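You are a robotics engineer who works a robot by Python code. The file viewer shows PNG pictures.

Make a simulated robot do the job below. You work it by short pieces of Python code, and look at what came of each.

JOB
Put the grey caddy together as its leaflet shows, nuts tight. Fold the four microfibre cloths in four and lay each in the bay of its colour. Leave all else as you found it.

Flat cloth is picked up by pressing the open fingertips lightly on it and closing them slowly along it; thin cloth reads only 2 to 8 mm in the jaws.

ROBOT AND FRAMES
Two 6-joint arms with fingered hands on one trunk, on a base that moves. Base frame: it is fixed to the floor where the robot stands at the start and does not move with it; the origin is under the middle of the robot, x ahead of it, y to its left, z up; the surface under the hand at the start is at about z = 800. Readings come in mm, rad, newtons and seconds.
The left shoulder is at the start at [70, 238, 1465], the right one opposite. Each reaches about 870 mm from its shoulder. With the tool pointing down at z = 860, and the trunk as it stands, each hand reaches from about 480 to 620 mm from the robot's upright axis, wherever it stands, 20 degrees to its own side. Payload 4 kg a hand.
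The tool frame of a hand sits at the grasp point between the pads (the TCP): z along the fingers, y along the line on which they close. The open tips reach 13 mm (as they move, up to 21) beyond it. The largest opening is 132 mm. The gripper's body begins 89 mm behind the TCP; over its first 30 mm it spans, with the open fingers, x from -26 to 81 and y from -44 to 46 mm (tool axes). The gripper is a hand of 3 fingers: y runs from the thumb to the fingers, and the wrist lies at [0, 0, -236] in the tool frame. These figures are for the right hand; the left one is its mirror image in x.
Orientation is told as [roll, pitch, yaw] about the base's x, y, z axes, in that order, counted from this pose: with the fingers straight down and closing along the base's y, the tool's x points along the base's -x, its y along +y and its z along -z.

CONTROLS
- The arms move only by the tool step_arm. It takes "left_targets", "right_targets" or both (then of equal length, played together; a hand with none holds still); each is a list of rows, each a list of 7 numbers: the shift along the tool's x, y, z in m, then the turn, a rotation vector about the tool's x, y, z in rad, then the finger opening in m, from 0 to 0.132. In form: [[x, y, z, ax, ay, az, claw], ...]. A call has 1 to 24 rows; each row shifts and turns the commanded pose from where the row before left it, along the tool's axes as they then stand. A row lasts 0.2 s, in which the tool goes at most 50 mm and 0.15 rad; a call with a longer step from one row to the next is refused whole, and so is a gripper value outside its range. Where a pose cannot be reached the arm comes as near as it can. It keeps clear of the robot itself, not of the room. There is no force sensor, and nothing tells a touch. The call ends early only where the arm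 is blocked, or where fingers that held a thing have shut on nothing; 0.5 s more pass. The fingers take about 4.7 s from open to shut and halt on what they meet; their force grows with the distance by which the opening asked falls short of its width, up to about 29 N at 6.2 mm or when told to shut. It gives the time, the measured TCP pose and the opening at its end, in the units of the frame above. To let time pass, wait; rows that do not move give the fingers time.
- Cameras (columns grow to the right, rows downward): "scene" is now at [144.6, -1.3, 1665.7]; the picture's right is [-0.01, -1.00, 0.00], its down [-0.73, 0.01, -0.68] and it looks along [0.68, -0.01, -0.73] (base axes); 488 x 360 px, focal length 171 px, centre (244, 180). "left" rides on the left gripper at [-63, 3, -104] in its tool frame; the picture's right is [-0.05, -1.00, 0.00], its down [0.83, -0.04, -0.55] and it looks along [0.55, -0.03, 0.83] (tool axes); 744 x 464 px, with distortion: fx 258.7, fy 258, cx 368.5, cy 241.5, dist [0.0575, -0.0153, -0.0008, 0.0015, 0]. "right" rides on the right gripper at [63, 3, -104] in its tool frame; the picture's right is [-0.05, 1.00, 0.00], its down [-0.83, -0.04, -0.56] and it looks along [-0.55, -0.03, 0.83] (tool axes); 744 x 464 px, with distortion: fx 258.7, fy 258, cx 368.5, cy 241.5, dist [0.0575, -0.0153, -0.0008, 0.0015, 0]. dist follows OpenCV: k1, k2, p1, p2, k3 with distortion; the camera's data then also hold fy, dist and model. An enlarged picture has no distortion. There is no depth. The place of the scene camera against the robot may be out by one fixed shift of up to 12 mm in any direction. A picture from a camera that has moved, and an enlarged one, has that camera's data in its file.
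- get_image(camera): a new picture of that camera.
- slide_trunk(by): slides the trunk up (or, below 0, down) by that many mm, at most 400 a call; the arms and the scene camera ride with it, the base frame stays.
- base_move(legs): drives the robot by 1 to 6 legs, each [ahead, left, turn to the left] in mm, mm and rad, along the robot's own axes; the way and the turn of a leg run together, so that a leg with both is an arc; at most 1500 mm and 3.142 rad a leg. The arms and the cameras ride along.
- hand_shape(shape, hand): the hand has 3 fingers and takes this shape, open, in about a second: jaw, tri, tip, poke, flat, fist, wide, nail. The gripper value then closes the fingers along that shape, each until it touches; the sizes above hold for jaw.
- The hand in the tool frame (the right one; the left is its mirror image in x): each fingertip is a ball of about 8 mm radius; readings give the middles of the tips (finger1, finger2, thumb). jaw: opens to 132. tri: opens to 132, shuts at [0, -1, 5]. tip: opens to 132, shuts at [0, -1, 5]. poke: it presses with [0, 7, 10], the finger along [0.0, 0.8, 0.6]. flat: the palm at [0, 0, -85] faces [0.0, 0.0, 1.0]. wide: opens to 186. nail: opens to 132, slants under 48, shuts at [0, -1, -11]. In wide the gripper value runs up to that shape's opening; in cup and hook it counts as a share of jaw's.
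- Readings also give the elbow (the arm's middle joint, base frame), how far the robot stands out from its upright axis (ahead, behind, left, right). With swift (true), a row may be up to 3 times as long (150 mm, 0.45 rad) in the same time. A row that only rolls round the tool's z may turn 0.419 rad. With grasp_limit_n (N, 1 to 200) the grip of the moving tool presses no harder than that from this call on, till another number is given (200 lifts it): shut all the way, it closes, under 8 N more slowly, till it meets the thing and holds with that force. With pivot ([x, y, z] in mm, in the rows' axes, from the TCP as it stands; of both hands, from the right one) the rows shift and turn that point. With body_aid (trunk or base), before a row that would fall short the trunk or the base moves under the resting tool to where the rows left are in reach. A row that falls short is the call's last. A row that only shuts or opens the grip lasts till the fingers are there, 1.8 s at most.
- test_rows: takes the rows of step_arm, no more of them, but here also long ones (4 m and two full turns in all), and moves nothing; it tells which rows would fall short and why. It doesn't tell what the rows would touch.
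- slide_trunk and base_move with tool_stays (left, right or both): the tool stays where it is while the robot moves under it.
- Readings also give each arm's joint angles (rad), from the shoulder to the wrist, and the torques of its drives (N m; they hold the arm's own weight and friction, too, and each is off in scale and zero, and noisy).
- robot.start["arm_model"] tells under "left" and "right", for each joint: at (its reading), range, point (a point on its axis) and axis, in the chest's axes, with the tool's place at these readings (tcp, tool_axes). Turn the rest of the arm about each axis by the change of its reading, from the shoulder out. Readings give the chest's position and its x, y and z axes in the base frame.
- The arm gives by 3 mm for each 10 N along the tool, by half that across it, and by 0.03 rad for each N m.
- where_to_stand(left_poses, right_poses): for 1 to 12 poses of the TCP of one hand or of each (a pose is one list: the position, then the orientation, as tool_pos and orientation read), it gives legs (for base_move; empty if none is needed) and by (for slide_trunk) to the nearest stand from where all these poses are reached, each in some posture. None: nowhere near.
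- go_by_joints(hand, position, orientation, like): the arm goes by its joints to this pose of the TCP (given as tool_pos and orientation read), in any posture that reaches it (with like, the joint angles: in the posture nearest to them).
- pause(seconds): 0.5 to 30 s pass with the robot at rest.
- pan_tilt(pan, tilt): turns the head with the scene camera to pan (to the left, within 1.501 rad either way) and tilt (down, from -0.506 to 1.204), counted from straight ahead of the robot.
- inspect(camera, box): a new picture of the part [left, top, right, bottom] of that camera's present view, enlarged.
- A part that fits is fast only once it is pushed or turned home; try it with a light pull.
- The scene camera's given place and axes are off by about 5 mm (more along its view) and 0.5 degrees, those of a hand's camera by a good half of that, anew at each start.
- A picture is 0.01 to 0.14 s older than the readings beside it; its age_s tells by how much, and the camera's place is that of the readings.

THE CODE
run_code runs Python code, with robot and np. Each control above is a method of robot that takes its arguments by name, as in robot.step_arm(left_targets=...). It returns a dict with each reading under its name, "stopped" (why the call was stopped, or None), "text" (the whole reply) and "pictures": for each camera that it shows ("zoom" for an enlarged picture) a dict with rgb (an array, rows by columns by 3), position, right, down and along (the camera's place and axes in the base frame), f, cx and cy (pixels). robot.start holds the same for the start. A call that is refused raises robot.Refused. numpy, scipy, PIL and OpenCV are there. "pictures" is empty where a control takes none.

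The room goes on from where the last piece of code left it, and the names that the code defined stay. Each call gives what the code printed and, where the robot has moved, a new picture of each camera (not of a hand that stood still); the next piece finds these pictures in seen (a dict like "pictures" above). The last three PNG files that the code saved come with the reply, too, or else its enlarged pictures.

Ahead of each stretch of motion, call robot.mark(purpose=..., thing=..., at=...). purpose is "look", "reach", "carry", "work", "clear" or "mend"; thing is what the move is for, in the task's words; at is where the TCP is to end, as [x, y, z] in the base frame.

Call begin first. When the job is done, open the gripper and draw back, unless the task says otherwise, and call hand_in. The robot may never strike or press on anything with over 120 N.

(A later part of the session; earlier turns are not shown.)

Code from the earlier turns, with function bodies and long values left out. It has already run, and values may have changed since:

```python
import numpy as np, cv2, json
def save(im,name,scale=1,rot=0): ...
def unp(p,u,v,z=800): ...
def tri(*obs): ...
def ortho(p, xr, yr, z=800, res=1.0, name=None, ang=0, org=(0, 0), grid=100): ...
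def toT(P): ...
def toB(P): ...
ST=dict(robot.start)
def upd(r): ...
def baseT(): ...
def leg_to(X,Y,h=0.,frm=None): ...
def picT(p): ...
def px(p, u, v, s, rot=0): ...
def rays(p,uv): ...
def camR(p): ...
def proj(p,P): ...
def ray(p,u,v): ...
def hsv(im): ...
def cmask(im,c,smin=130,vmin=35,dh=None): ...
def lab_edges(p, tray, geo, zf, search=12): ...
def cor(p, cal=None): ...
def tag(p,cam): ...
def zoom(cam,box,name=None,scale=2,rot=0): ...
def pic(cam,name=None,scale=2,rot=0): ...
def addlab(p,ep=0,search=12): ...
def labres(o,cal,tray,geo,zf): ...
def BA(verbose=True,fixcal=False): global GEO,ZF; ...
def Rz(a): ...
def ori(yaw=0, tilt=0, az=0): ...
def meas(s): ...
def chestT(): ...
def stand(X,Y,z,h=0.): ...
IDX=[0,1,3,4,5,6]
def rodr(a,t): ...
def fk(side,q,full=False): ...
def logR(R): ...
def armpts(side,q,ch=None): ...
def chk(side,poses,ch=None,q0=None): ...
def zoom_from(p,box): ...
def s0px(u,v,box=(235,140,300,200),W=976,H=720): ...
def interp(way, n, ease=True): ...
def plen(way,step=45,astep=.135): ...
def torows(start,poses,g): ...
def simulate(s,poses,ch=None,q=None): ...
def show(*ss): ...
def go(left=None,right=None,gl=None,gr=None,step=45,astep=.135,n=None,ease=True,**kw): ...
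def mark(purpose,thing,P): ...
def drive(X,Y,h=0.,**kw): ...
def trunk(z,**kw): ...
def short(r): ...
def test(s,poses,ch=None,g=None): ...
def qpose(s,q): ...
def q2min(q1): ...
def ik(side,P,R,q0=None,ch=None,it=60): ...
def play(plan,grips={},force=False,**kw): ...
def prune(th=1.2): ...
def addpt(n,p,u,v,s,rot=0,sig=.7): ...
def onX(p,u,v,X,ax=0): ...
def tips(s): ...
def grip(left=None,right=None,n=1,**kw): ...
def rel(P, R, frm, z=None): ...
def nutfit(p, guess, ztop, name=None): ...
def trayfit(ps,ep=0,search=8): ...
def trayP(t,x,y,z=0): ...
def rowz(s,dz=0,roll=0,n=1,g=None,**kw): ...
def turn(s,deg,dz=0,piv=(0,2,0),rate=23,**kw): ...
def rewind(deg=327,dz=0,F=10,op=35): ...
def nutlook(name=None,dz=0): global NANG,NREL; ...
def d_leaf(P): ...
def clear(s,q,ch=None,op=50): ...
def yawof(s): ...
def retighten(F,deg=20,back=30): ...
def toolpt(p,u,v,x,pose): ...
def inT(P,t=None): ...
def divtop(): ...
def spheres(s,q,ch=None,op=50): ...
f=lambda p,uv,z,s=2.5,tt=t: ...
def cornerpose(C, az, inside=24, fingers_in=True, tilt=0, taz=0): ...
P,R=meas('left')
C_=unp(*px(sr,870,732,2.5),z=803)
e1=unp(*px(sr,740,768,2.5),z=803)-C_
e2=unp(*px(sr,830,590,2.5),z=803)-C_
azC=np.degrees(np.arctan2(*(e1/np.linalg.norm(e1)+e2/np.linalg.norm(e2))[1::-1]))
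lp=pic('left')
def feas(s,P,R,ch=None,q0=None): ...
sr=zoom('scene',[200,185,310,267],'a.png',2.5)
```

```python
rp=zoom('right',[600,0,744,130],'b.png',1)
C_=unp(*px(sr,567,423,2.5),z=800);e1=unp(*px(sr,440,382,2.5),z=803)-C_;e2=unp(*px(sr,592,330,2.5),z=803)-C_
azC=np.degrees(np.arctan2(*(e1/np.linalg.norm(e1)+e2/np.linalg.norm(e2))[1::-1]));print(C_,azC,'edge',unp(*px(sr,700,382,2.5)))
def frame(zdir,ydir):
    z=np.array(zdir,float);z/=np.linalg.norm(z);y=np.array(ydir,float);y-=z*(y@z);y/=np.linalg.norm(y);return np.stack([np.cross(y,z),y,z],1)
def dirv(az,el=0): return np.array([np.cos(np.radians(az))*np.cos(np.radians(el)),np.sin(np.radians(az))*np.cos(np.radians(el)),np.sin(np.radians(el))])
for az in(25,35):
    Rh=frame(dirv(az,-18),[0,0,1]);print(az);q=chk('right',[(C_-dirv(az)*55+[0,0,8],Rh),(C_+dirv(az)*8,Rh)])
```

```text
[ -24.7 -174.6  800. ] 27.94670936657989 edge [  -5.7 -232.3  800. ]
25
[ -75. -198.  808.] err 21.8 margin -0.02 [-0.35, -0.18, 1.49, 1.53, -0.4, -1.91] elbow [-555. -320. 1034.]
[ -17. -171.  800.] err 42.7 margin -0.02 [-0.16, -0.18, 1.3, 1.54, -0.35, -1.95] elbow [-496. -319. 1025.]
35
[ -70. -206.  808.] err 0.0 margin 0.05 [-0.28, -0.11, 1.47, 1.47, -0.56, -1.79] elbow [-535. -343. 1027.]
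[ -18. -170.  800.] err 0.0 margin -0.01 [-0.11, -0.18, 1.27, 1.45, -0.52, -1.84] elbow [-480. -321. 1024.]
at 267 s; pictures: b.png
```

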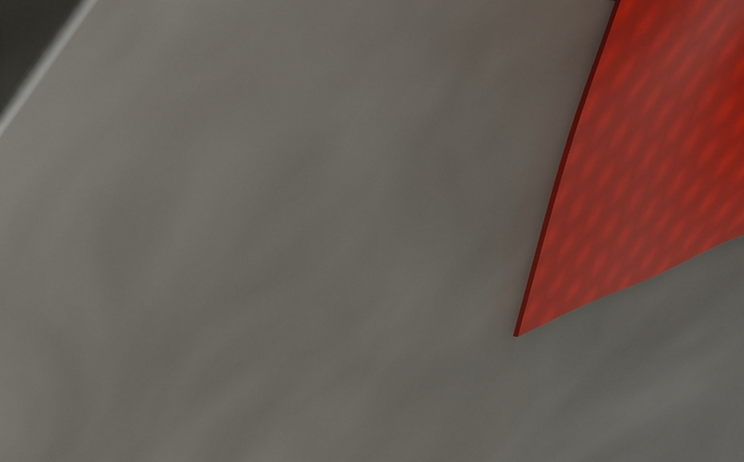

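```python
Rt=ori(-6,5,180)
T=np.array([14,-160,862.])
print(test('right',interp([meas('right'),(np.array([-40,-260,900]),ori(-25,8,90)),(T,Rt),(T-[0,0,48],Rt)],12)))
chk('right',[(T,Rt),(T-[0,0,48],Rt)])
```

```text
row 6, 7, 8, 9, 10 (row 6: the arm would meet the robot's body; short by 27.0 mm and 0.087 rad; no clear posture reaches the last pose from here; it does with the base 0.0 mm ahead and 200.0 to the left; with body_aid the robot looks for a place from which the rows are in reach)
[  14. -160.  862.] err 98.2 margin -0.02 [0.66, -0.28, 0.88, -0.3, -1.67, -1.21] elbow [-263. -289. 1116.]
[  14. -160.  814.] err 59.5 margin -0.02 [0.73, -0.3, 0.61, -0.25, -1.46, -1.16] elbow [-249. -284. 1133.]
at 267 s; pictures: scene
```

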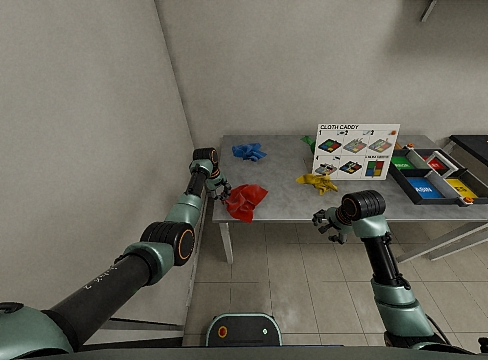

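```python
P,R=meas('left');KF=(-385,-225,0.)
wl=[((75,-70,980),ori(-130,22,-60)),((75,-100,1110),ori(-120,42,-35)),((70,-110,1235),ori(-115,58,-25))]
ps=interp([meas('left')]+[(np.array(p,float),r) for p,r in wl],12);print(simulate('left',ps)[:2])
mark('work','red cloth (hang it by a corner)',(231,-196,1235))
go(left=wl,step=32)
drive(*KF);show()
sr=zoom('scene',[150,110,330,290],'a.png',2.5)
```

```text
(186.13453884412547, -0.020000000000000018)
Traceback (most recent call last):
  File "code104", line 6, in <module>
    go(left=wl,step=32)
    ~~^^^^^^^^^^^^^^^^^
  File "code17", line 48, in go
    return play({s:interp(w,N,ease) for s,w in ways.items()},dict(left=gl,right=gr),**kw)
  File "code20", line 27, in play
    if t: raise Exception(f'{s} path out of reach ({w:.0f}): {t}')
          ^^^^^^^^^^^^^^^^^^^^^^^^^^^^^^^^^^^^^^^^^^^^^^^^^^^^^^^^
Exception: left path out of reach (186): row 5, 6, 7, 8, 9, 10, 11, 12 (row 5: the arm would meet the robot's body; short by 13.0 mm and 0.035 rad; the last pose is in reach with the trunk moved by -350.0 mm; with body_aid the robot looks for a place from which the rows are in reach)
at 267 s; pictures: scene
```

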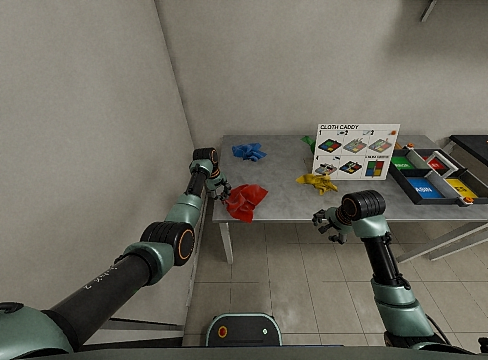

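```python
def leanR(yaw,lx,ly):
    return ori(yaw,np.hypot(lx,ly),np.degrees(np.arctan2(ly,lx)))
def bestori(s,P,yaw,ch=None,q0=None,pref=(0,0),mg=.07,w=(1,1)):
    c=[(((lx-pref[0])*w[0])**2+((ly-pref[1])*w[1])**2,lx,ly) for lx in np.arange(-20,81,5.)+pref[0]%5 for ly in np.arange(-70,71,5.)+pref[1]%5 if np.hypot(lx,ly)<=95];c.sort()
    cc,Rc=ch or chestT();sg=1 if s=='left' else -1
    for _,lx,ly in c:
        R=leanR(yaw,lx,ly);W=Rc.T@(np.array(P,float)-236*R[:,2]-cc)-[66,238*sg,0]
        if np.linalg.norm(W)>632 or -sg*W[1]>230: continue
        m,q=feas(s,P,R,ch,q0)
        if m>=mg: return R,(lx,ly),q
    raise Exception(f'no lean reaches {P}')
def autoway(s,pts,ch=None,q0=None,**kw):
    out=[];q=ST[s+'_joint angles'] if q0 is None else q0
    for P,yaw,*pref in pts:
        R,l,q=bestori(s,P,yaw,ch,q,pref=pref[0] if pref else (0,0),**kw);out.append((np.array(P,float),R));print(s[0],np.round(P),yaw,l,end='; ')
    print();return out
wl=autoway('left',[((72,-55,960),-132,(5,-15)),((75,-70,1050),-128,(15,-25)),((75,-85,1150),-122,(30,-35)),((70,-95,1235),-118,(45,-40))])
mark('work','red cloth (hang it by a corner)',(231,-181,1235))
go(left=wl,step=32)
drive(*KF);show()
sr=zoom('scene',[150,110,330,290],'a.png',2.5)
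```

```text
l [ 72 -55 960] -132 (np.float64(0.0), np.float64(-15.0)); l [  75  -70 1050] -128 (np.float64(10.0), np.float64(-25.0)); l [  75  -85 1150] -122 (np.float64(25.0), np.float64(-35.0)); l [  70  -95 1235] -118 (np.float64(40.0), np.float64(-45.0)); 
base [-383.527, -229.052, -0.013]
left [ 233.3 -191.2 1235.4] rpy [  58.4  -17.4 -128.6] grip 0.0 q [0.64, -0.17, 1.94, 0.55, -1.72, -0.11]
right [  41.4 -536.9  929.2] rpy [  8.9  -5.1 -61.1] grip 48.9 q [-0.02, 0.36, 2.11, 0.37, -1.88, -0.33]
at 272 s; pictures: scene, right, left, a.png
```

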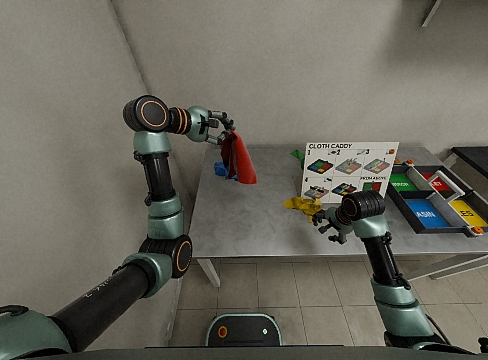

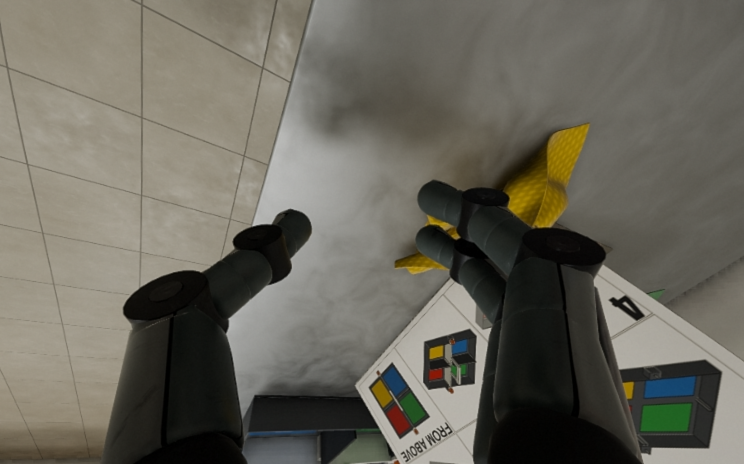

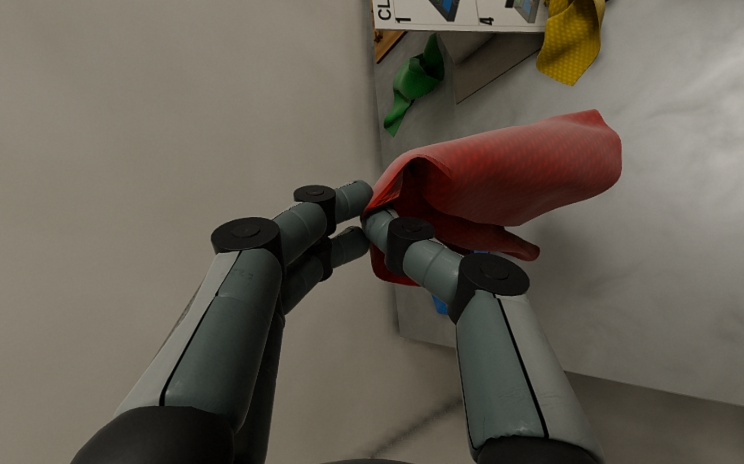

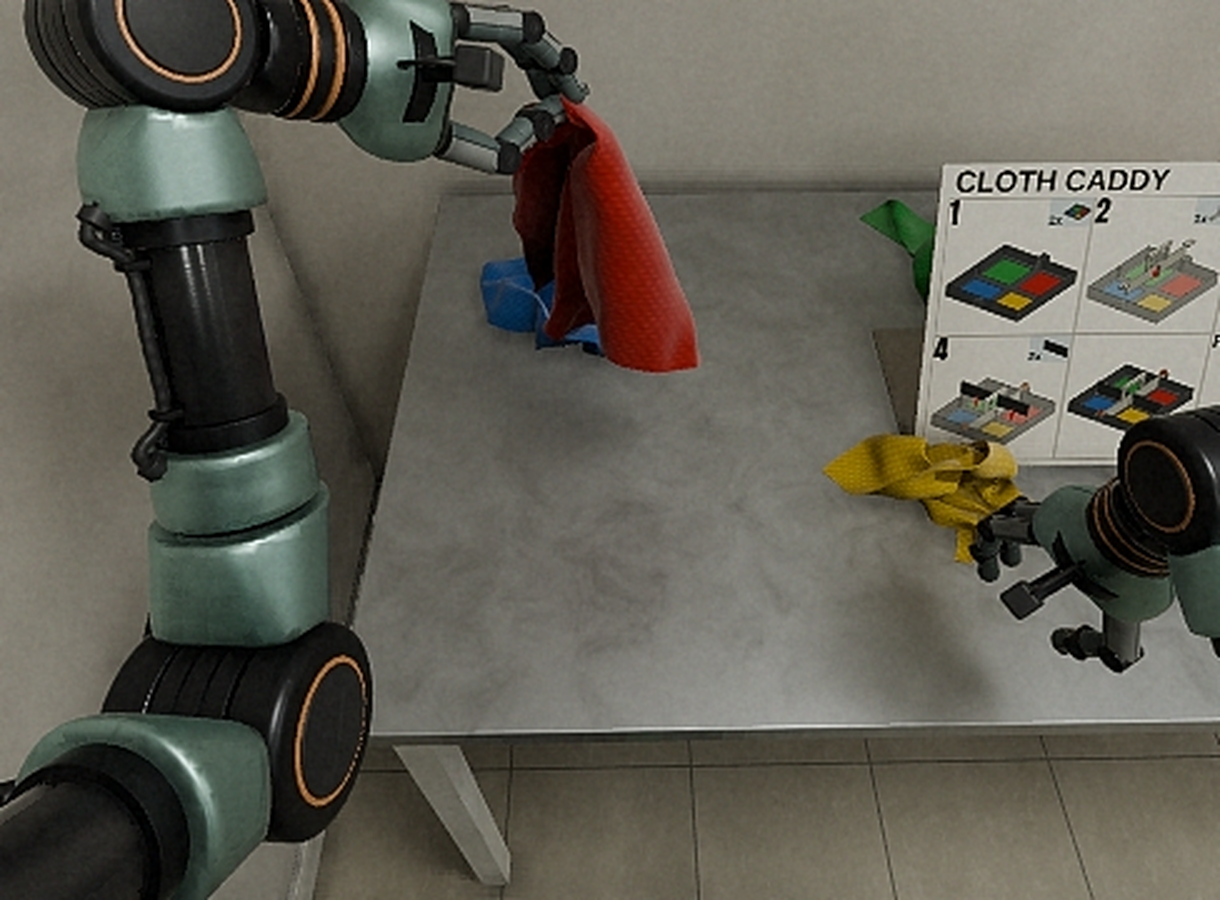

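```python
sr=zoom('scene',[195,120,275,195],'a.png',2.5);lb=zoom('left',[360,80,660,300],'b.png',2)
```

```text
at 276 s; pictures: a.png, b.png
```

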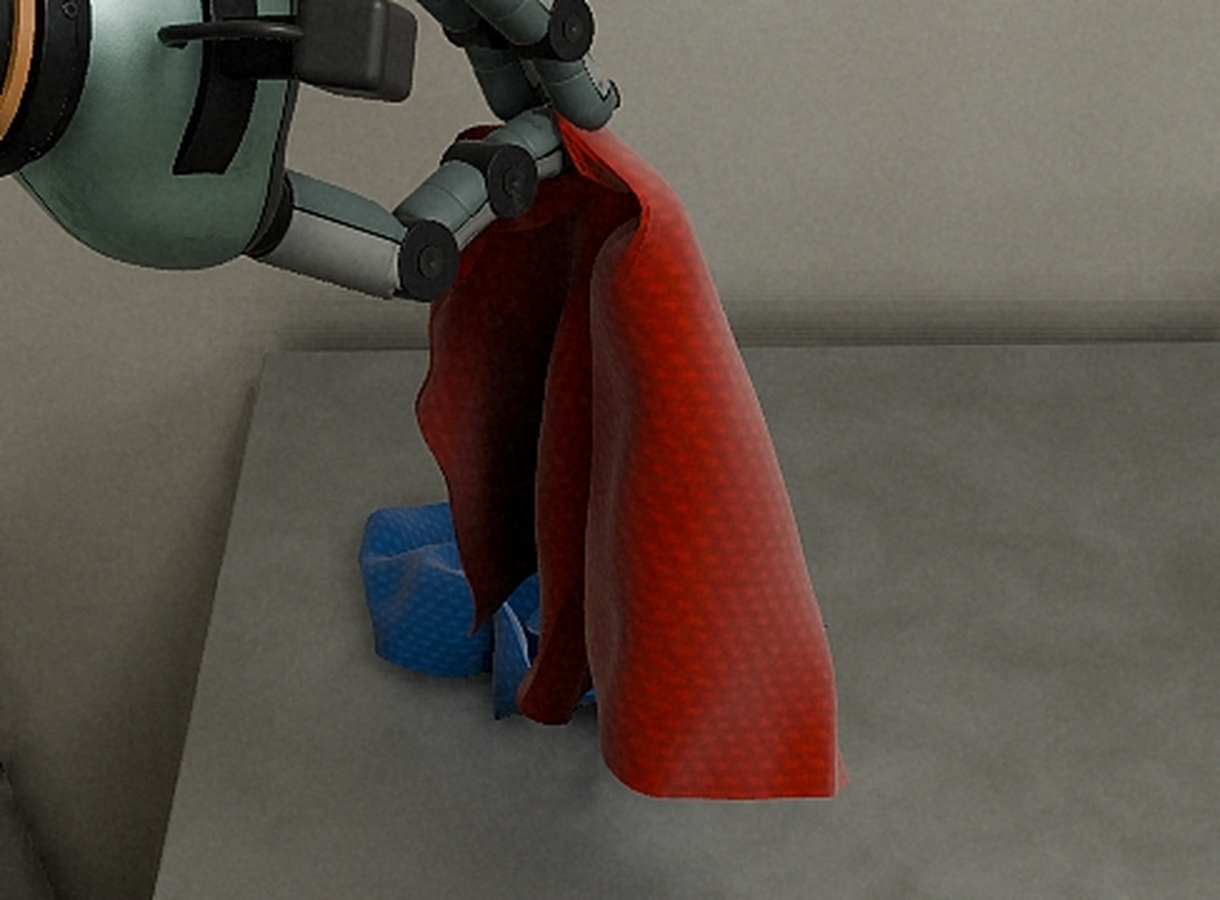

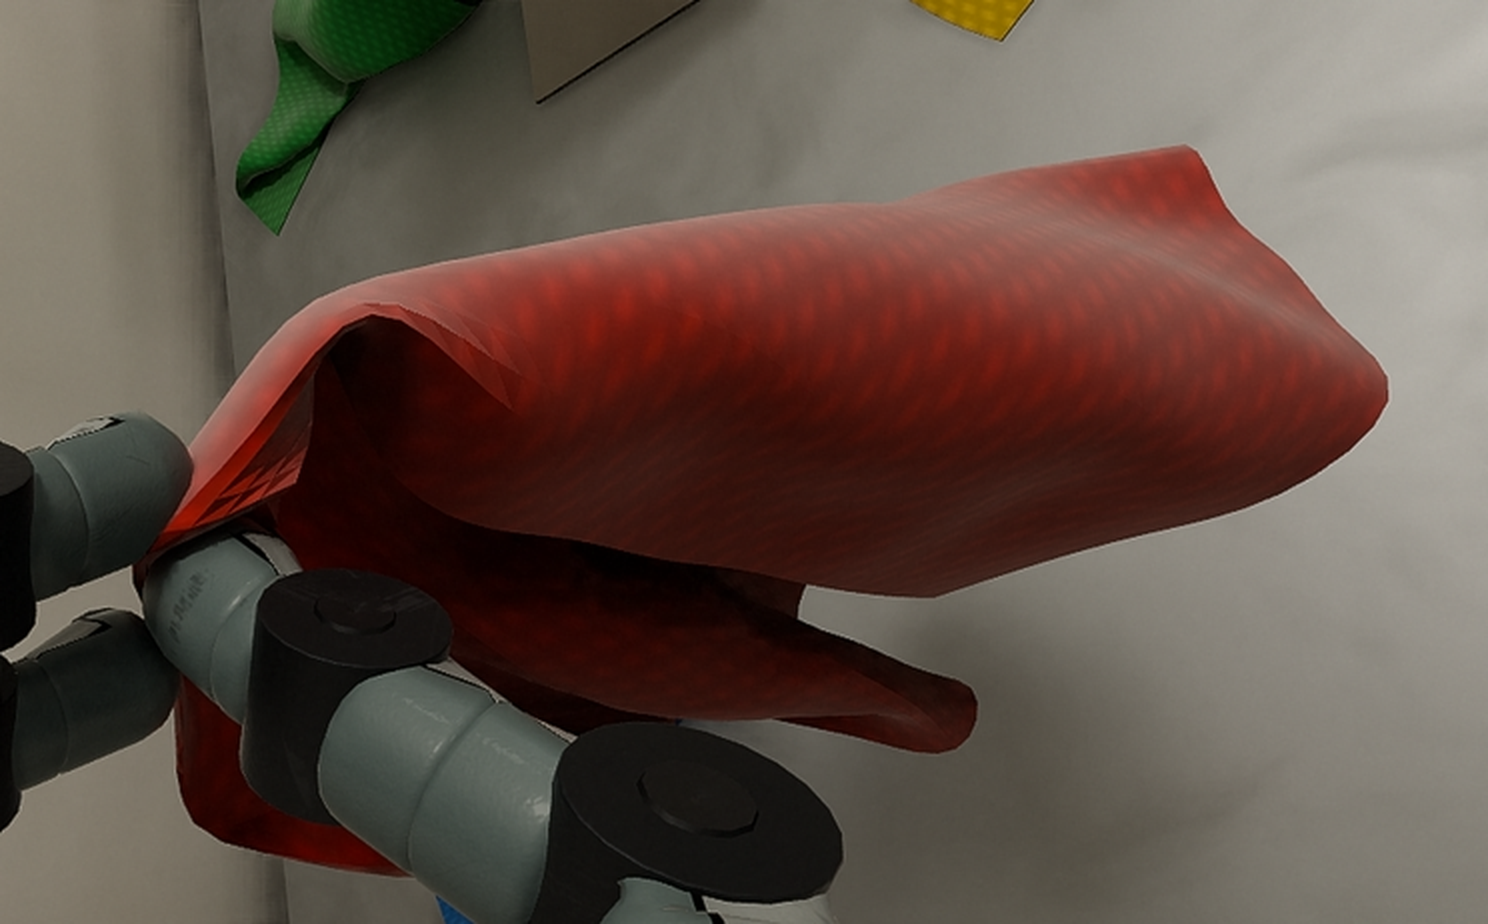

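```python
print('flap right',tri(px(sr,835,797,2.5),px(lb,1190,147,2)),'flap left',tri(px(sr,625,790,2.5),px(lb,1388,390,2)),'mid fold',tri(px(sr,545,720,2.5),px(lb,970,720,2)))
Rh=frame(dirv(55,-12),dirv(145-180,0));print(Rh)
for yd in(dirv(-35),dirv(145),[0,0,1]):
    Rh=frame(dirv(55,-12),yd);q=chk('right',[((120,-350,935),Rh)]);P=np.array([120,-350,935]);print('cam at',P+Rh@[63,3,-104])
```

```text
flap right (array([ 174. , -275.6, 1027.4]), [0.6, 0.6]) flap left (array([ 154.4, -213. , 1057.1]), [3.3, 3.3]) mid fold (array([ 235.5, -176.2,  995.3]), [2.9, 2.9])
[[ 0.1  0.8  0.6]
 [ 0.2 -0.6  0.8]
 [ 1.   0.  -0.2]]
[ 120 -350  935] err 0.0 margin 0.38 [-0.13, 0.21, 1.66, 1.55, -0.96, 0.1] elbow [-327. -536. 1026.]
cam at [  71.6 -424.3 1018.2]
[ 120 -350  935] err 12.2 margin 0.00 [-0.13, 0.21, 1.66, 1.55, -0.96, -3.0] elbow [-327. -536. 1026.]
cam at [  51.7 -442.3  895. ]
[ 120 -350  935] err 0.1 margin 0.38 [-0.13, 0.21, 1.66, 1.55, -0.96, -1.47] elbow [-327. -536. 1026.]
cam at [  10.4 -396.7  959.6]
at 276 s; pictures: none, as the robot has not moved
```

```python
Rh=frame(dirv(52,-8),[0,0,1]);T=np.array([135,-365,950.])
mark('reach','red cloth second corner',T)
go(right=[(T,Rh)],gr=60);show('right')
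rb=zoom('right',[150,0,744,370],'a.png',2,rot=1)
```

```text
right [ 134.6 -365.   948.7] rpy [ 81.8   0.1 -38.2] grip 59.0 q [-0.13, 0.24, 1.65, 1.67, -0.9, -1.52]
at 280 s; pictures: scene, right, a.png
```

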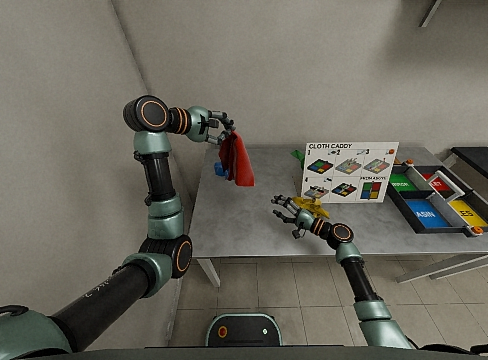

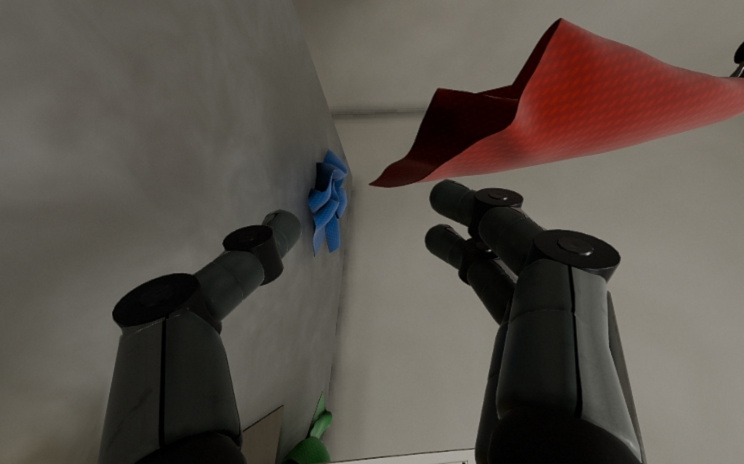

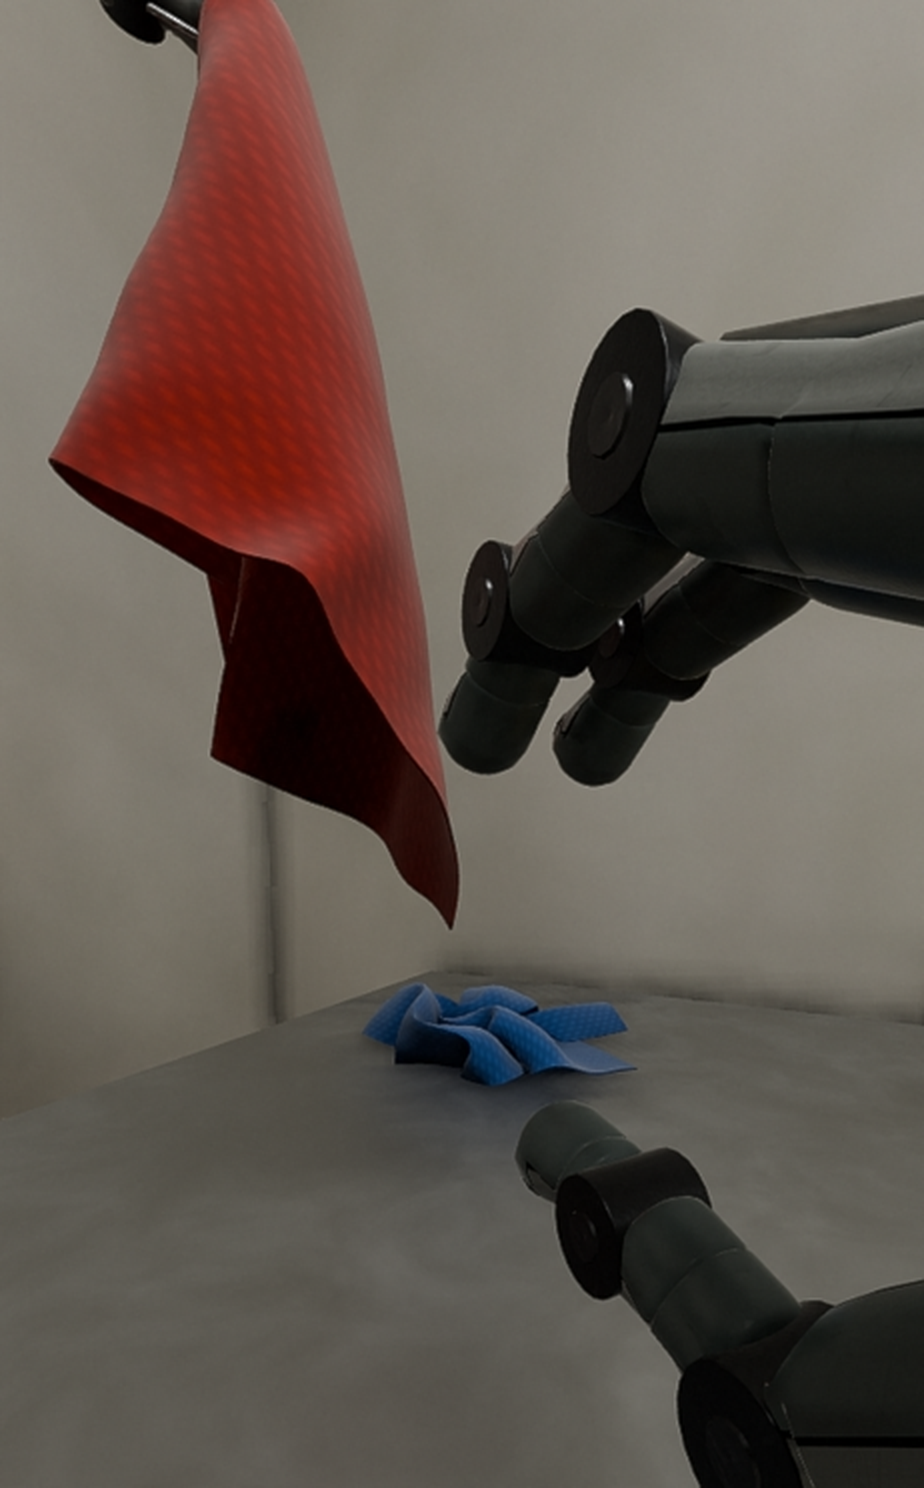

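```python
show()
```

```text
left [ 233.1 -191.1 1235.2] rpy [  58.4  -17.4 -128.6] grip 0.0 q [0.64, -0.17, 1.94, 0.55, -1.72, -0.11]
right [ 134.6 -365.   948.7] rpy [ 81.8   0.1 -38.2] grip 59.0 q [-0.13, 0.24, 1.65, 1.67, -0.9, -1.52]
at 280 s; pictures: none, as the robot has not moved
```

```python
ps=pic('scene','s.png',2)
pr=pic('right','r.png',1.5,rot=1)
pl=pic('left','l.png',1.5)
print(ps['position'],pr['position'],pl['position'])
```

```text
[-239.  -230.5 1529.1] [  24.1 -405.2  968.3] [ 141.9 -169.3 1307.1]
at 280 s; pictures: s.png, r.png, l.png
```

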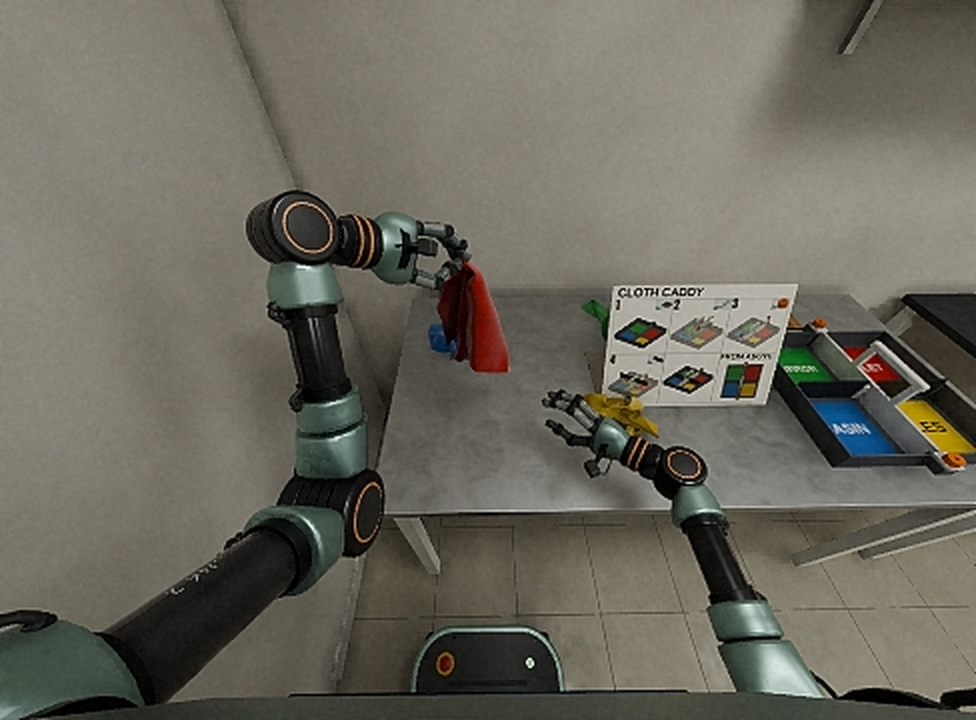

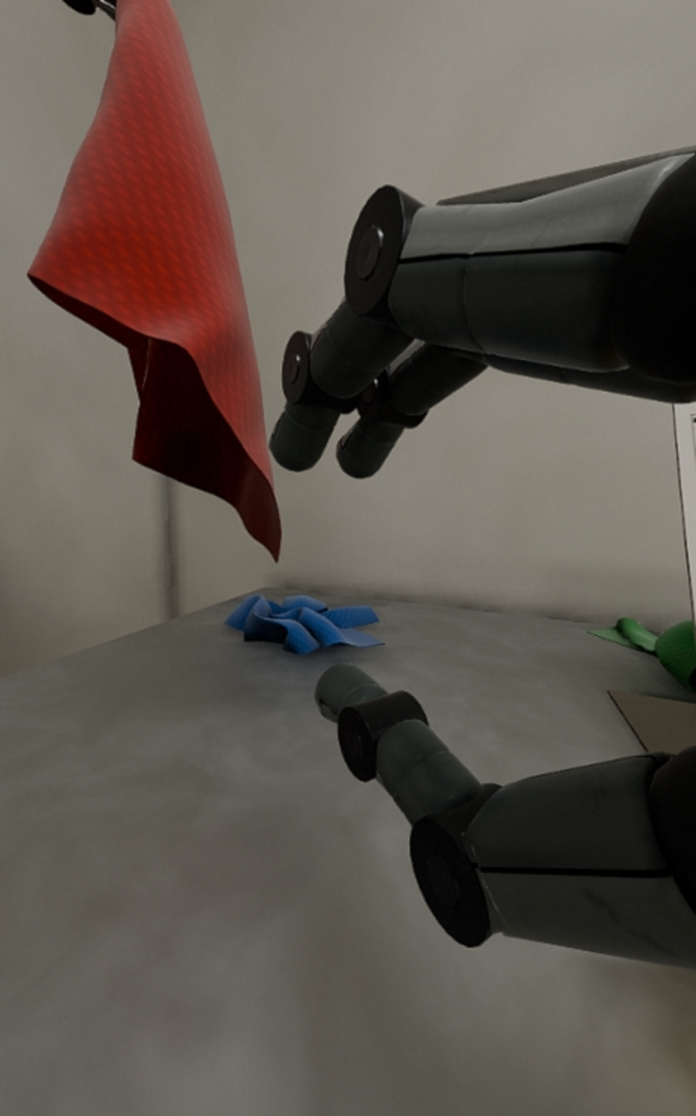

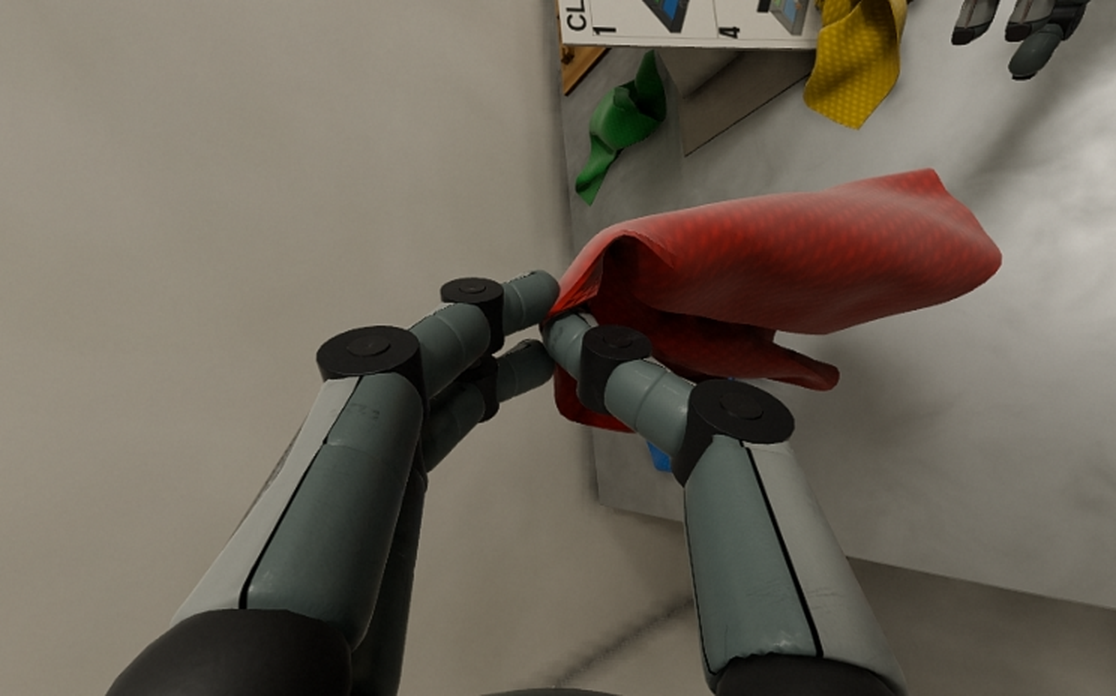

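```python
zr=zoom('right',[340,0,640,230],'zr.png',1.6,rot=1)
zs=zoom('scene',[195,110,285,200],'zs.png',2.5)
zl=zoom('left',[340,80,700,320],'zl.png',1.6)
print(zr['rgb'].shape,zs['rgb'].shape,zl['rgb'].shape)
```

```text
(462, 744, 3) (360, 488, 3) (462, 744, 3)
at 280 s; pictures: zr.png, zs.png, zl.png
```

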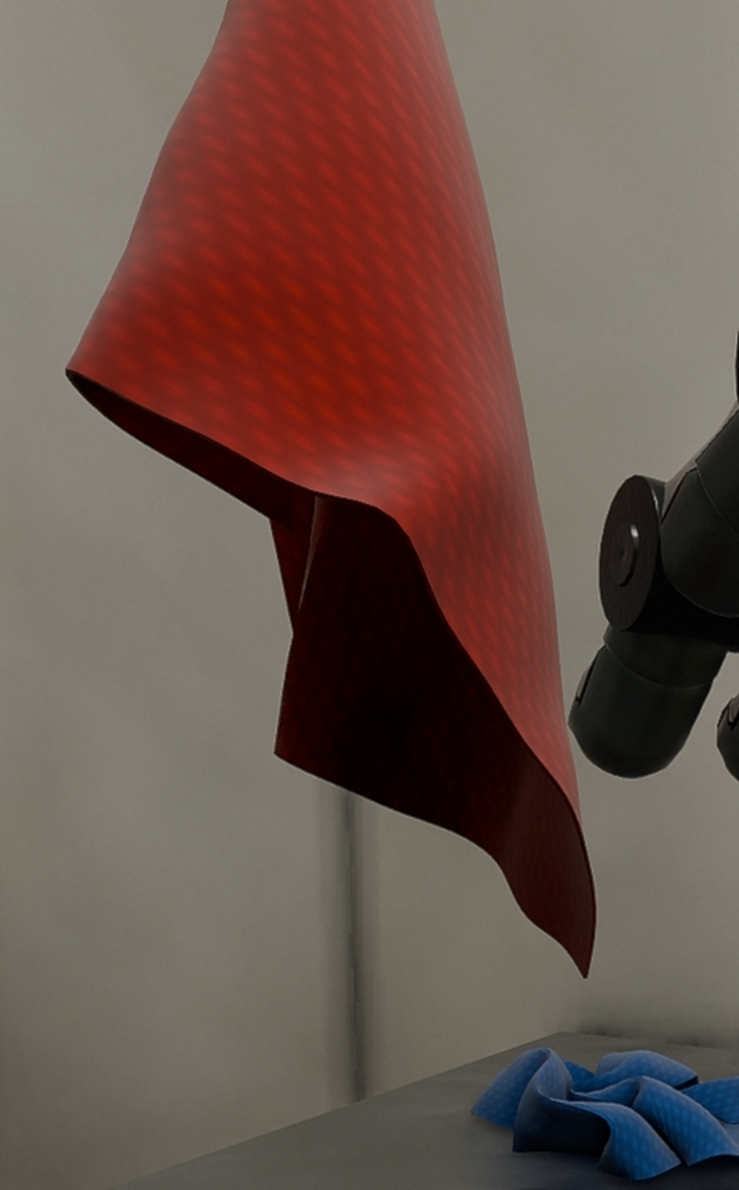

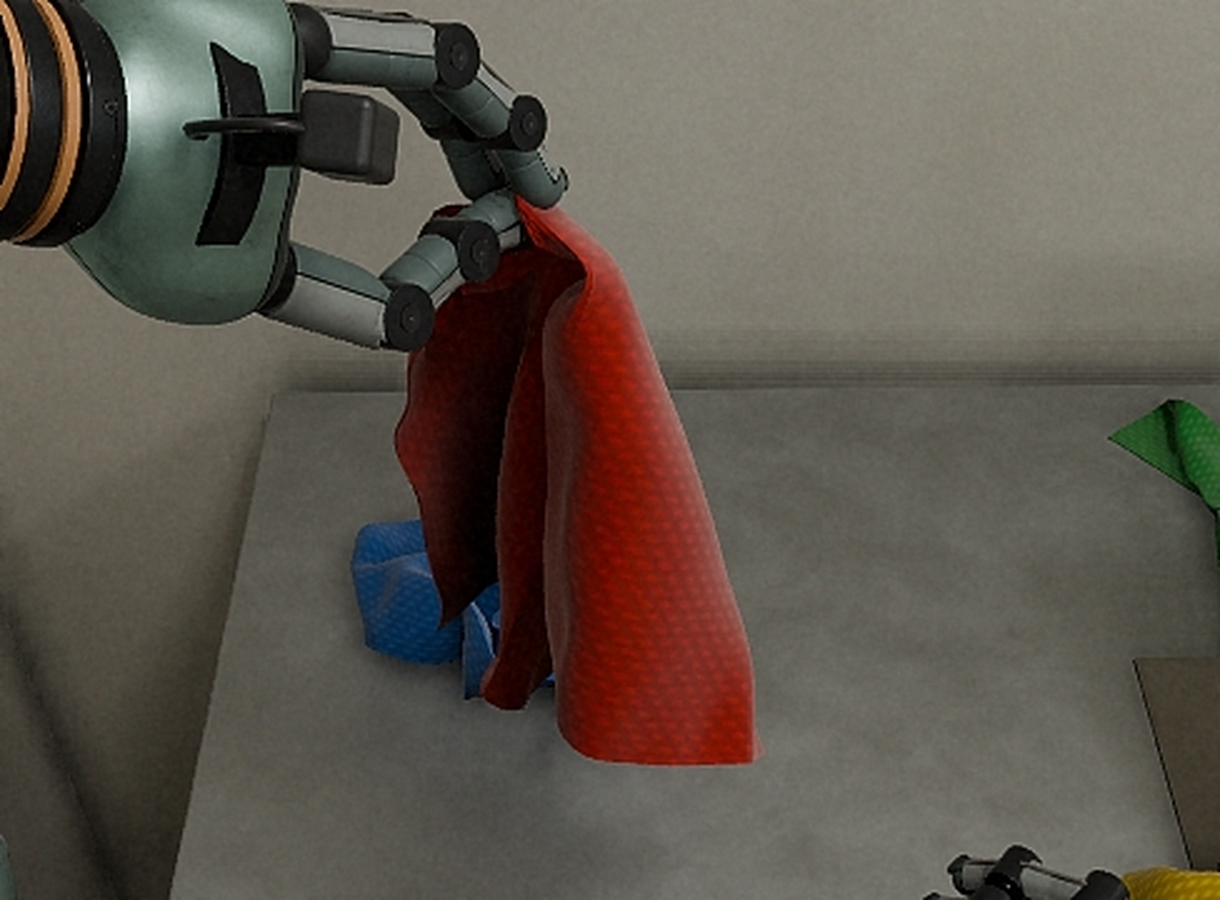

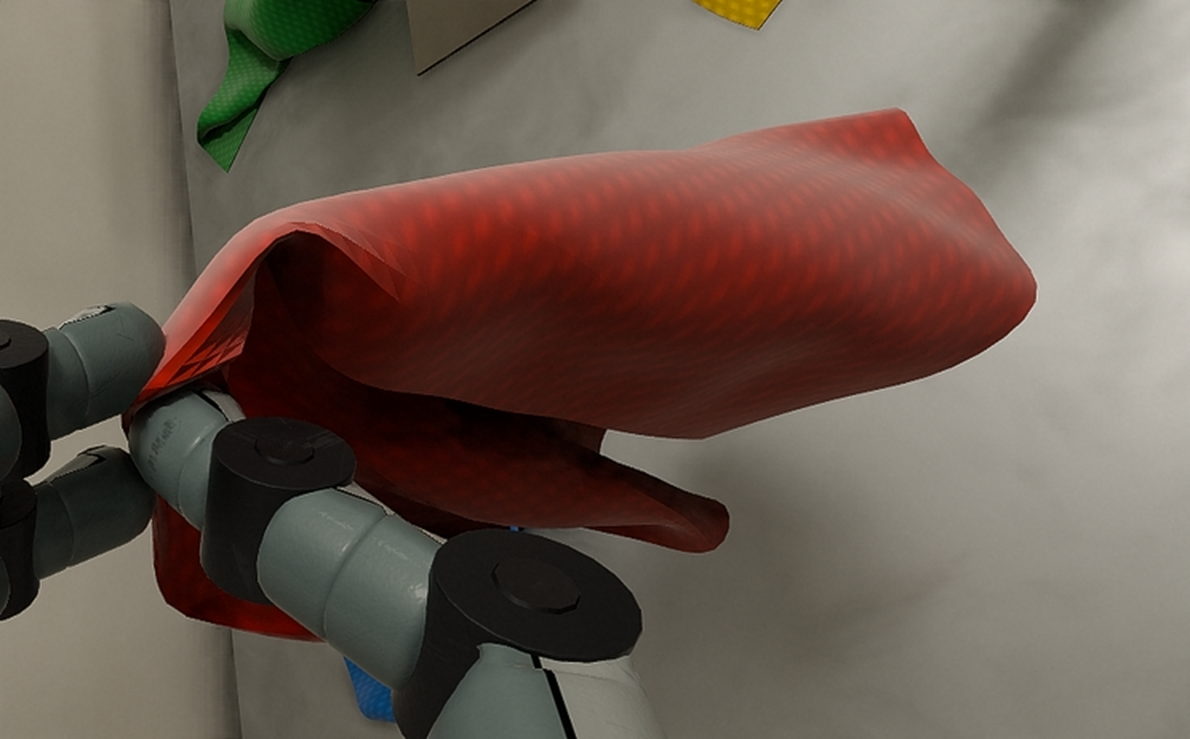

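```python
def px(p,u,v,s,rot=0):
    H,W=p['rgb'].shape[:2];u=(u+.5)/s-.5;v=(v+.5)/s-.5
    rot%=4
    if rot==2: u,v=W-1-u,H-1-v
    if rot==1: u,v=W-1-v,u
    if rot==3: u,v=v,H-1-u
    return (p,u,v)
def pj(p,P,s,rot=0):
    H,W=p['rgb'].shape[:2];u,v=proj(p,np.array(P,float).reshape(-1,3)).T;rot%=4
    if rot==2: u,v=W-1-u,H-1-v
    if rot==1: u,v=v,W-1-u
    if rot==3: u,v=H-1-v,u
    return np.round(np.stack([(u+.5)*s-.5,(v+.5)*s-.5],1))
print('D',tri(px(zs,443,627,2.5),px(zr,293,638,1.6,1)))
print('midfold',tri(px(zs,500,708,2.5),px(zr,275,752,1.6,1),px(zl,722,540,1.6)))
print('nearfold',tri(px(zs,575,745,2.5),px(zr,67,371,1.6,1),px(zl,1036,290,1.6)))
print('B?',tri(px(zs,762,752,2.5),px(zr,586,977,1.6,1)))
print('C?',tri(px(zl,606,430,1.6),px(zr,293,527,1.6,1)))
o,d=ray(*px(zr,586,977,1.6,1))
for t in (250,280,310,340,370): print(t,(o+d*t).round(),pj(zs,o+d*t,2.5),pj(zl,o+d*t,1.6))
o,d=ray(*px(zr,293,527,1.6,1))
for t in (250,280,310,340,370): print(t,(o+d*t).round(),pj(zs,o+d*t,2.5),pj(zl,o+d*t,1.6))
print(tips('left').round())
```

```text
D (array([ 252.2, -158.3, 1028.6]), [5.4, 5.4])
midfold (array([ 237.8, -172.6,  991.7]), [4.2, 1.4, 3.7])
nearfold (array([ 156.8, -212.7, 1057.9]), [2.3, 1.4, 2.7])
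B? (array([ 249.2, -283.2,  933.7]), [9.1, 9.1])
C? (array([ 236.4, -197. , 1058. ]), [9.7, 9.7])
250 [ 238. -281.  930.] [[743. 791.]] [[737. 254.]]
280 [ 263. -266.  926.] [[708. 754.]] [[675. 313.]]
310 [ 289. -251.  921.] [[673. 719.]] [[621. 365.]]
340 [ 315. -236.  917.] [[641. 685.]] [[573. 412.]]
370 [ 340. -221.  912.] [[610. 653.]] [[529. 453.]]
250 [ 190. -232. 1038.] [[633. 714.]] [[839. 287.]]
280 [ 210. -211. 1046.] [[579. 661.]] [[751. 382.]]
310 [ 230. -190. 1055.] [[525. 610.]] [[669. 470.]]
340 [ 250. -170. 1063.] [[473. 559.]] [[593. 552.]]
370 [ 270. -149. 1071.] [[421. 510.]] [[523. 629.]]
[[ 233. -205. 1240.]
 [ 245. -186. 1235.]
 [ 231. -193. 1229.]]
at 280 s; pictures: none, as the robot has not moved
```

```python
o,d=ray(*px(zs,443,627,2.5))
A=meas('left')[0]
for t in range(660,800,20):
    Q=o+d*t;print(t,Q.round(),np.linalg.norm(Q-A).round(),pj(zr,Q,1.6,1),pj(zl,Q,1.6))
print([ (j['range']) for j in robot.start['arm_model']['left']['joints']] if 'joints' in robot.start['arm_model']['left'] else robot.start['arm_model']['left'])
```

```text
660 [ 218. -160. 1058.] 180.0 [[171. 506.]] [[736. 578.]]
680 [ 232. -157. 1044.] 194.0 [[213. 575.]] [[698. 586.]]
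700 [ 246. -155. 1030.] 209.0 [[251. 636.]] [[665. 592.]]
720 [ 259. -153. 1015.] 225.0 [[285. 691.]] [[638. 598.]]
740 [ 273. -151. 1001.] 241.0 [[315. 740.]] [[614. 603.]]
760 [ 287. -149.  987.] 258.0 [[342. 784.]] [[593. 607.]]
780 [ 301. -147.  973.] 275.0 [[367. 824.]] [[575. 611.]]
{'at': [0.22288, -0.17, 0.0, 1.57516, -0.17034, -1.79629, 1.56992], 'range': [[-1.15192, 2.96706], [-0.40143, 2.56563], [0.0, 0.0], [0.03491, 2.51327], [-2.86234, 2.86234], [-2.00713, 2.00713], [-3.00197, 3.00197]], 'point': [[66.3, 167.9, 0.6], [66.3, 237.7, 0.6], [87.5, 221.5, -91.8], [166.1, 183.5, -300.6], [271.1, 178.5, -306.4], [479.9, 178.7, -257.6], [480.2, 178.7, -312.6]], 'axis': [[0.0, -1.0, 0.0], [0.9747, 0.0, 0.2235], [0.0, 0.0, 0.0], [-0.0378, -0.9856, 0.1649], [-0.9738, -0.0007, -0.2276], [0.0008, -1.0, -0.0001], [-0.0042, -0.0001, 1.0]], 'slides': [False, False, False, False, False, False, False], 'tcp': [480.9, 178.7, -493.9], 'tool_axes': [[-1.0, 0.0001, -0.0042], [0.0001, 1.0, 0.0001], [0.0042, 0.0001, -1.0]]}
at 280 s; pictures: none, as the robot has not moved
```

```python
b=baseT()
for cz in (1340,1400,1450):
    ch=stand(b[0],b[1],cz,b[2])
    for P,yaw in [((170,-170,1140),-255),((170,-170,1140),-235),((120,-170,1140),-255),((220,-170,1140),-255),((170,-130,1110),-225),((170,-130,1110),-180),((80,-130,900),-225),((220,-130,830),-225),((280,-130,830),-225)]:
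        try:
            R,l,q=bestori('left',P,yaw,ch);print(cz,P,yaw,l,np.round(q[IDX],2))
        except Exception as e: print(cz,P,yaw,e)
    for P,az,el in [((170,-230,930),90,-10),((170,-230,930),75,-10),((170,-230,930),90,-30),((170,-350,940),75,-10)]:
        R=frame(dirv(az,el),dirv(az-90,0));m,q=feas('right',P,R,ch);print(cz,'R',P,az,el,round(m,2),np.round(q[IDX],2),clear('right',q,ch))
print(chestT())
```

```text
1340 (170, -170, 1140) -255 (np.float64(25.0), np.float64(-40.0)) [ 0.5 -0.1  2.   0.6 -1.9 -2.5]
1340 (170, -170, 1140) -235 (np.float64(25.0), np.float64(-40.0)) [ 0.5 -0.1  2.   0.6 -1.9 -2.1]
1340 (120, -170, 1140) -255 (np.float64(25.0), np.float64(-45.0)) [ 0.3 -0.1  2.2  0.7 -1.9 -2.4]
1340 (220, -170, 1140) -255 (np.float64(20.0), np.float64(-35.0)) [ 0.7 -0.1  1.7  0.5 -1.9 -2.5]
1340 (170, -130, 1110) -225 (np.float64(20.0), np.float64(-35.0)) [ 0.5  0.   1.9  0.6 -1.9 -2. ]
1340 (170, -130, 1110) -180 (np.float64(30.0), np.float64(-30.0)) [ 0.4 -0.1  2.1  0.4 -1.9 -1.3]
1340 (80, -130, 900) -225 (np.float64(0.0), np.float64(-30.0)) [ 0.2 -0.1  1.7  0.5 -1.9 -2.2]
1340 (220, -130, 830) -225 (np.float64(0.0), np.float64(-5.0)) [ 0.7 -0.2  0.8 -0.1 -1.5 -2.2]
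1340 (280, -130, 830) -225 (np.float64(10.0), np.float64(-5.0)) [ 0.8 -0.2  0.5 -0.1 -1.2 -2.2]
1340 R (170, -230, 930) 90 -10 0.21 [ 0.6 -0.   0.8  1.4 -1.5 -0.3] leaflet 112 (fore0) wall 467 (finger)
1340 R (170, -230, 930) 75 -10 0.13 [ 0.3 -0.   1.1  1.4 -1.3 -0.1] leaflet 165 (fore0) wall 480 (finger)
1340 R (170, -230, 930) 90 -30 0.13 [ 0.5 -0.1  1.1  1.  -1.6  0. ] leaflet 157 (fore0) wall 467 (finger)
1340 R (170, -350, 940) 75 -10 0.38 [ 0.3  0.2  1.1  1.6 -1.4 -0.1] leaflet 133 (finger) wall 480 (finger)
1400 (170, -170, 1140) -255 (np.float64(15.0), np.float64(-40.0)) [ 0.5 -0.1  1.8  0.6 -1.9 -2.5]
1400 (170, -170, 1140) -235 (np.float64(15.0), np.float64(-40.0)) [ 0.5 -0.1  1.8  0.6 -1.9 -2.2]
1400 (120, -170, 1140) -255 (np.float64(10.0), np.float64(-45.0)) [ 0.4 -0.   1.9  0.8 -1.9 -2.4]
1400 (220, -170, 1140) -255 (np.float64(15.0), np.float64(-30.0)) [ 0.6 -0.2  1.6  0.4 -1.9 -2.6]
1400 (170, -130, 1110) -225 (np.float64(15.0), np.float64(-30.0)) [ 0.5 -0.1  1.8  0.5 -1.9 -2.1]
1400 (170, -130, 1110) -180 (np.float64(15.0), np.float64(-30.0)) [ 0.5 -0.1  1.8  0.5 -1.9 -1.3]
1400 (80, -130, 900) -225 (np.float64(-5.0), np.float64(-25.0)) [ 0.2 -0.1  1.5  0.4 -1.8 -2.3]
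1400 (220, -130, 830) -225 (np.float64(5.0), np.float64(-5.0)) [ 0.7 -0.2  0.6 -0.1 -1.2 -2.2]
1400 (280, -130, 830) -225 (np.float64(20.0), np.float64(-10.0)) [ 0.7 -0.1  0.5  0.  -0.9 -2.3]
1400 R (170, -230, 930) 90 -10 -0.12 [ 0.7 -0.   0.4  1.4 -1.5 -0.5] leaflet 127 (fore0) wall 478 (finger)
1400 R (170, -230, 930) 75 -10 0.15 [ 0.4 -0.   0.8  1.5 -1.2 -0.3] leaflet 165 (fore0) wall 480 (finger)
1400 R (170, -230, 930) 90 -30 0.15 [ 0.5 -0.1  0.8  1.  -1.4 -0.1] leaflet 157 (fore0) wall 467 (finger)
1400 R (170, -350, 940) 75 -10 0.37 [ 0.4  0.2  0.8  1.6 -1.4 -0.3] leaflet 133 (finger) wall 480 (finger)
1450 (170, -170, 1140) -255 (np.float64(10.0), np.float64(-35.0)) [ 0.5 -0.1  1.7  0.5 -1.9 -2.6]
1450 (170, -170, 1140) -235 (np.float64(10.0), np.float64(-35.0)) [ 0.5 -0.1  1.7  0.5 -1.9 -2.2]
1450 (120, -170, 1140) -255 (np.float64(10.0), np.float64(-40.0)) [ 0.3 -0.1  1.9  0.6 -1.9 -2.5]
1450 (220, -170, 1140) -255 (np.float64(5.0), np.float64(-25.0)) [ 0.7 -0.2  1.4  0.3 -1.9 -2.6]
1450 (170, -130, 1110) -225 (np.float64(10.0), np.float64(-25.0)) [ 0.4 -0.1  1.7  0.3 -1.9 -2.1]
1450 (170, -130, 1110) -180 (np.float64(10.0), np.float64(-25.0)) [ 0.4 -0.1  1.7  0.3 -1.9 -1.4]
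1450 (80, -130, 900) -225 (np.float64(-15.0), np.float64(-20.0)) [ 0.4 -0.1  1.1  0.3 -1.8 -2.3]
1450 (220, -130, 830) -225 (np.float64(15.0), np.float64(-10.0)) [ 0.6 -0.1  0.6  0.  -0.9 -2.3]
1450 (280, -130, 830) -225 no lean reaches (280, -130, 830)
1450 R (170, -230, 930) 90 -10 -0.42 [ 0.7 -0.   0.2  1.4 -1.4 -0.7] leaflet 155 (fore0) wall 493 (finger)
1450 R (170, -230, 930) 75 -10 -0.05 [ 0.7 -0.   0.1  1.6 -1.2 -0.8] leaflet 170 (fore0) wall 483 (finger)
1450 R (170, -230, 930) 90 -30 0.2 [ 0.7 -0.1  0.4  1.1 -1.3 -0.4] leaflet 157 (fore0) wall 467 (finger)
1450 R (170, -350, 940) 75 -10 -0.08 [ 0.7  0.2  0.1  1.6 -1.4 -0.8] leaflet 140 (finger) wall 484 (finger)
(array([-380.1, -229.8, 1340.6]), array([[ 1.,  0.,  0.],
       [-0.,  1., -0.],
       [-0.,  0.,  1.]]))
at 280 s; pictures: none, as the robot has not moved
```

```python
mark('reach','red cloth',(150,-370,950))
Lw=[((215,-175,1195),leanR(-180,28,-38)),((190,-150,1155),leanR(-255,20,-35))]
Rw=[((150,-375,950),frame(dirv(72,-10),dirv(-18,0)))]
r=go(left=Lw,right=Rw,gr=50,astep=.13)
show()
ps=pic('scene','s.png',2);pr=pic('right','r.png',1.5,rot=-1);zs=zoom('scene',[200,125,300,225],'zs.png',2.5)
```

```text
left [ 190.8 -149.9 1155. ] rpy [-12.5  39.  100.4] grip 0.0 q [0.62, -0.08, 1.88, 0.59, -2.01, -2.45]
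right [ 150.1 -375.1  950.2] rpy [   0.9   80.3 -107. ] grip 49.4 q [0.17, 0.29, 1.32, 1.7, -1.33, -0.04]
at 285 s; pictures: scene, right, left, s.png, r.png, zs.png
```

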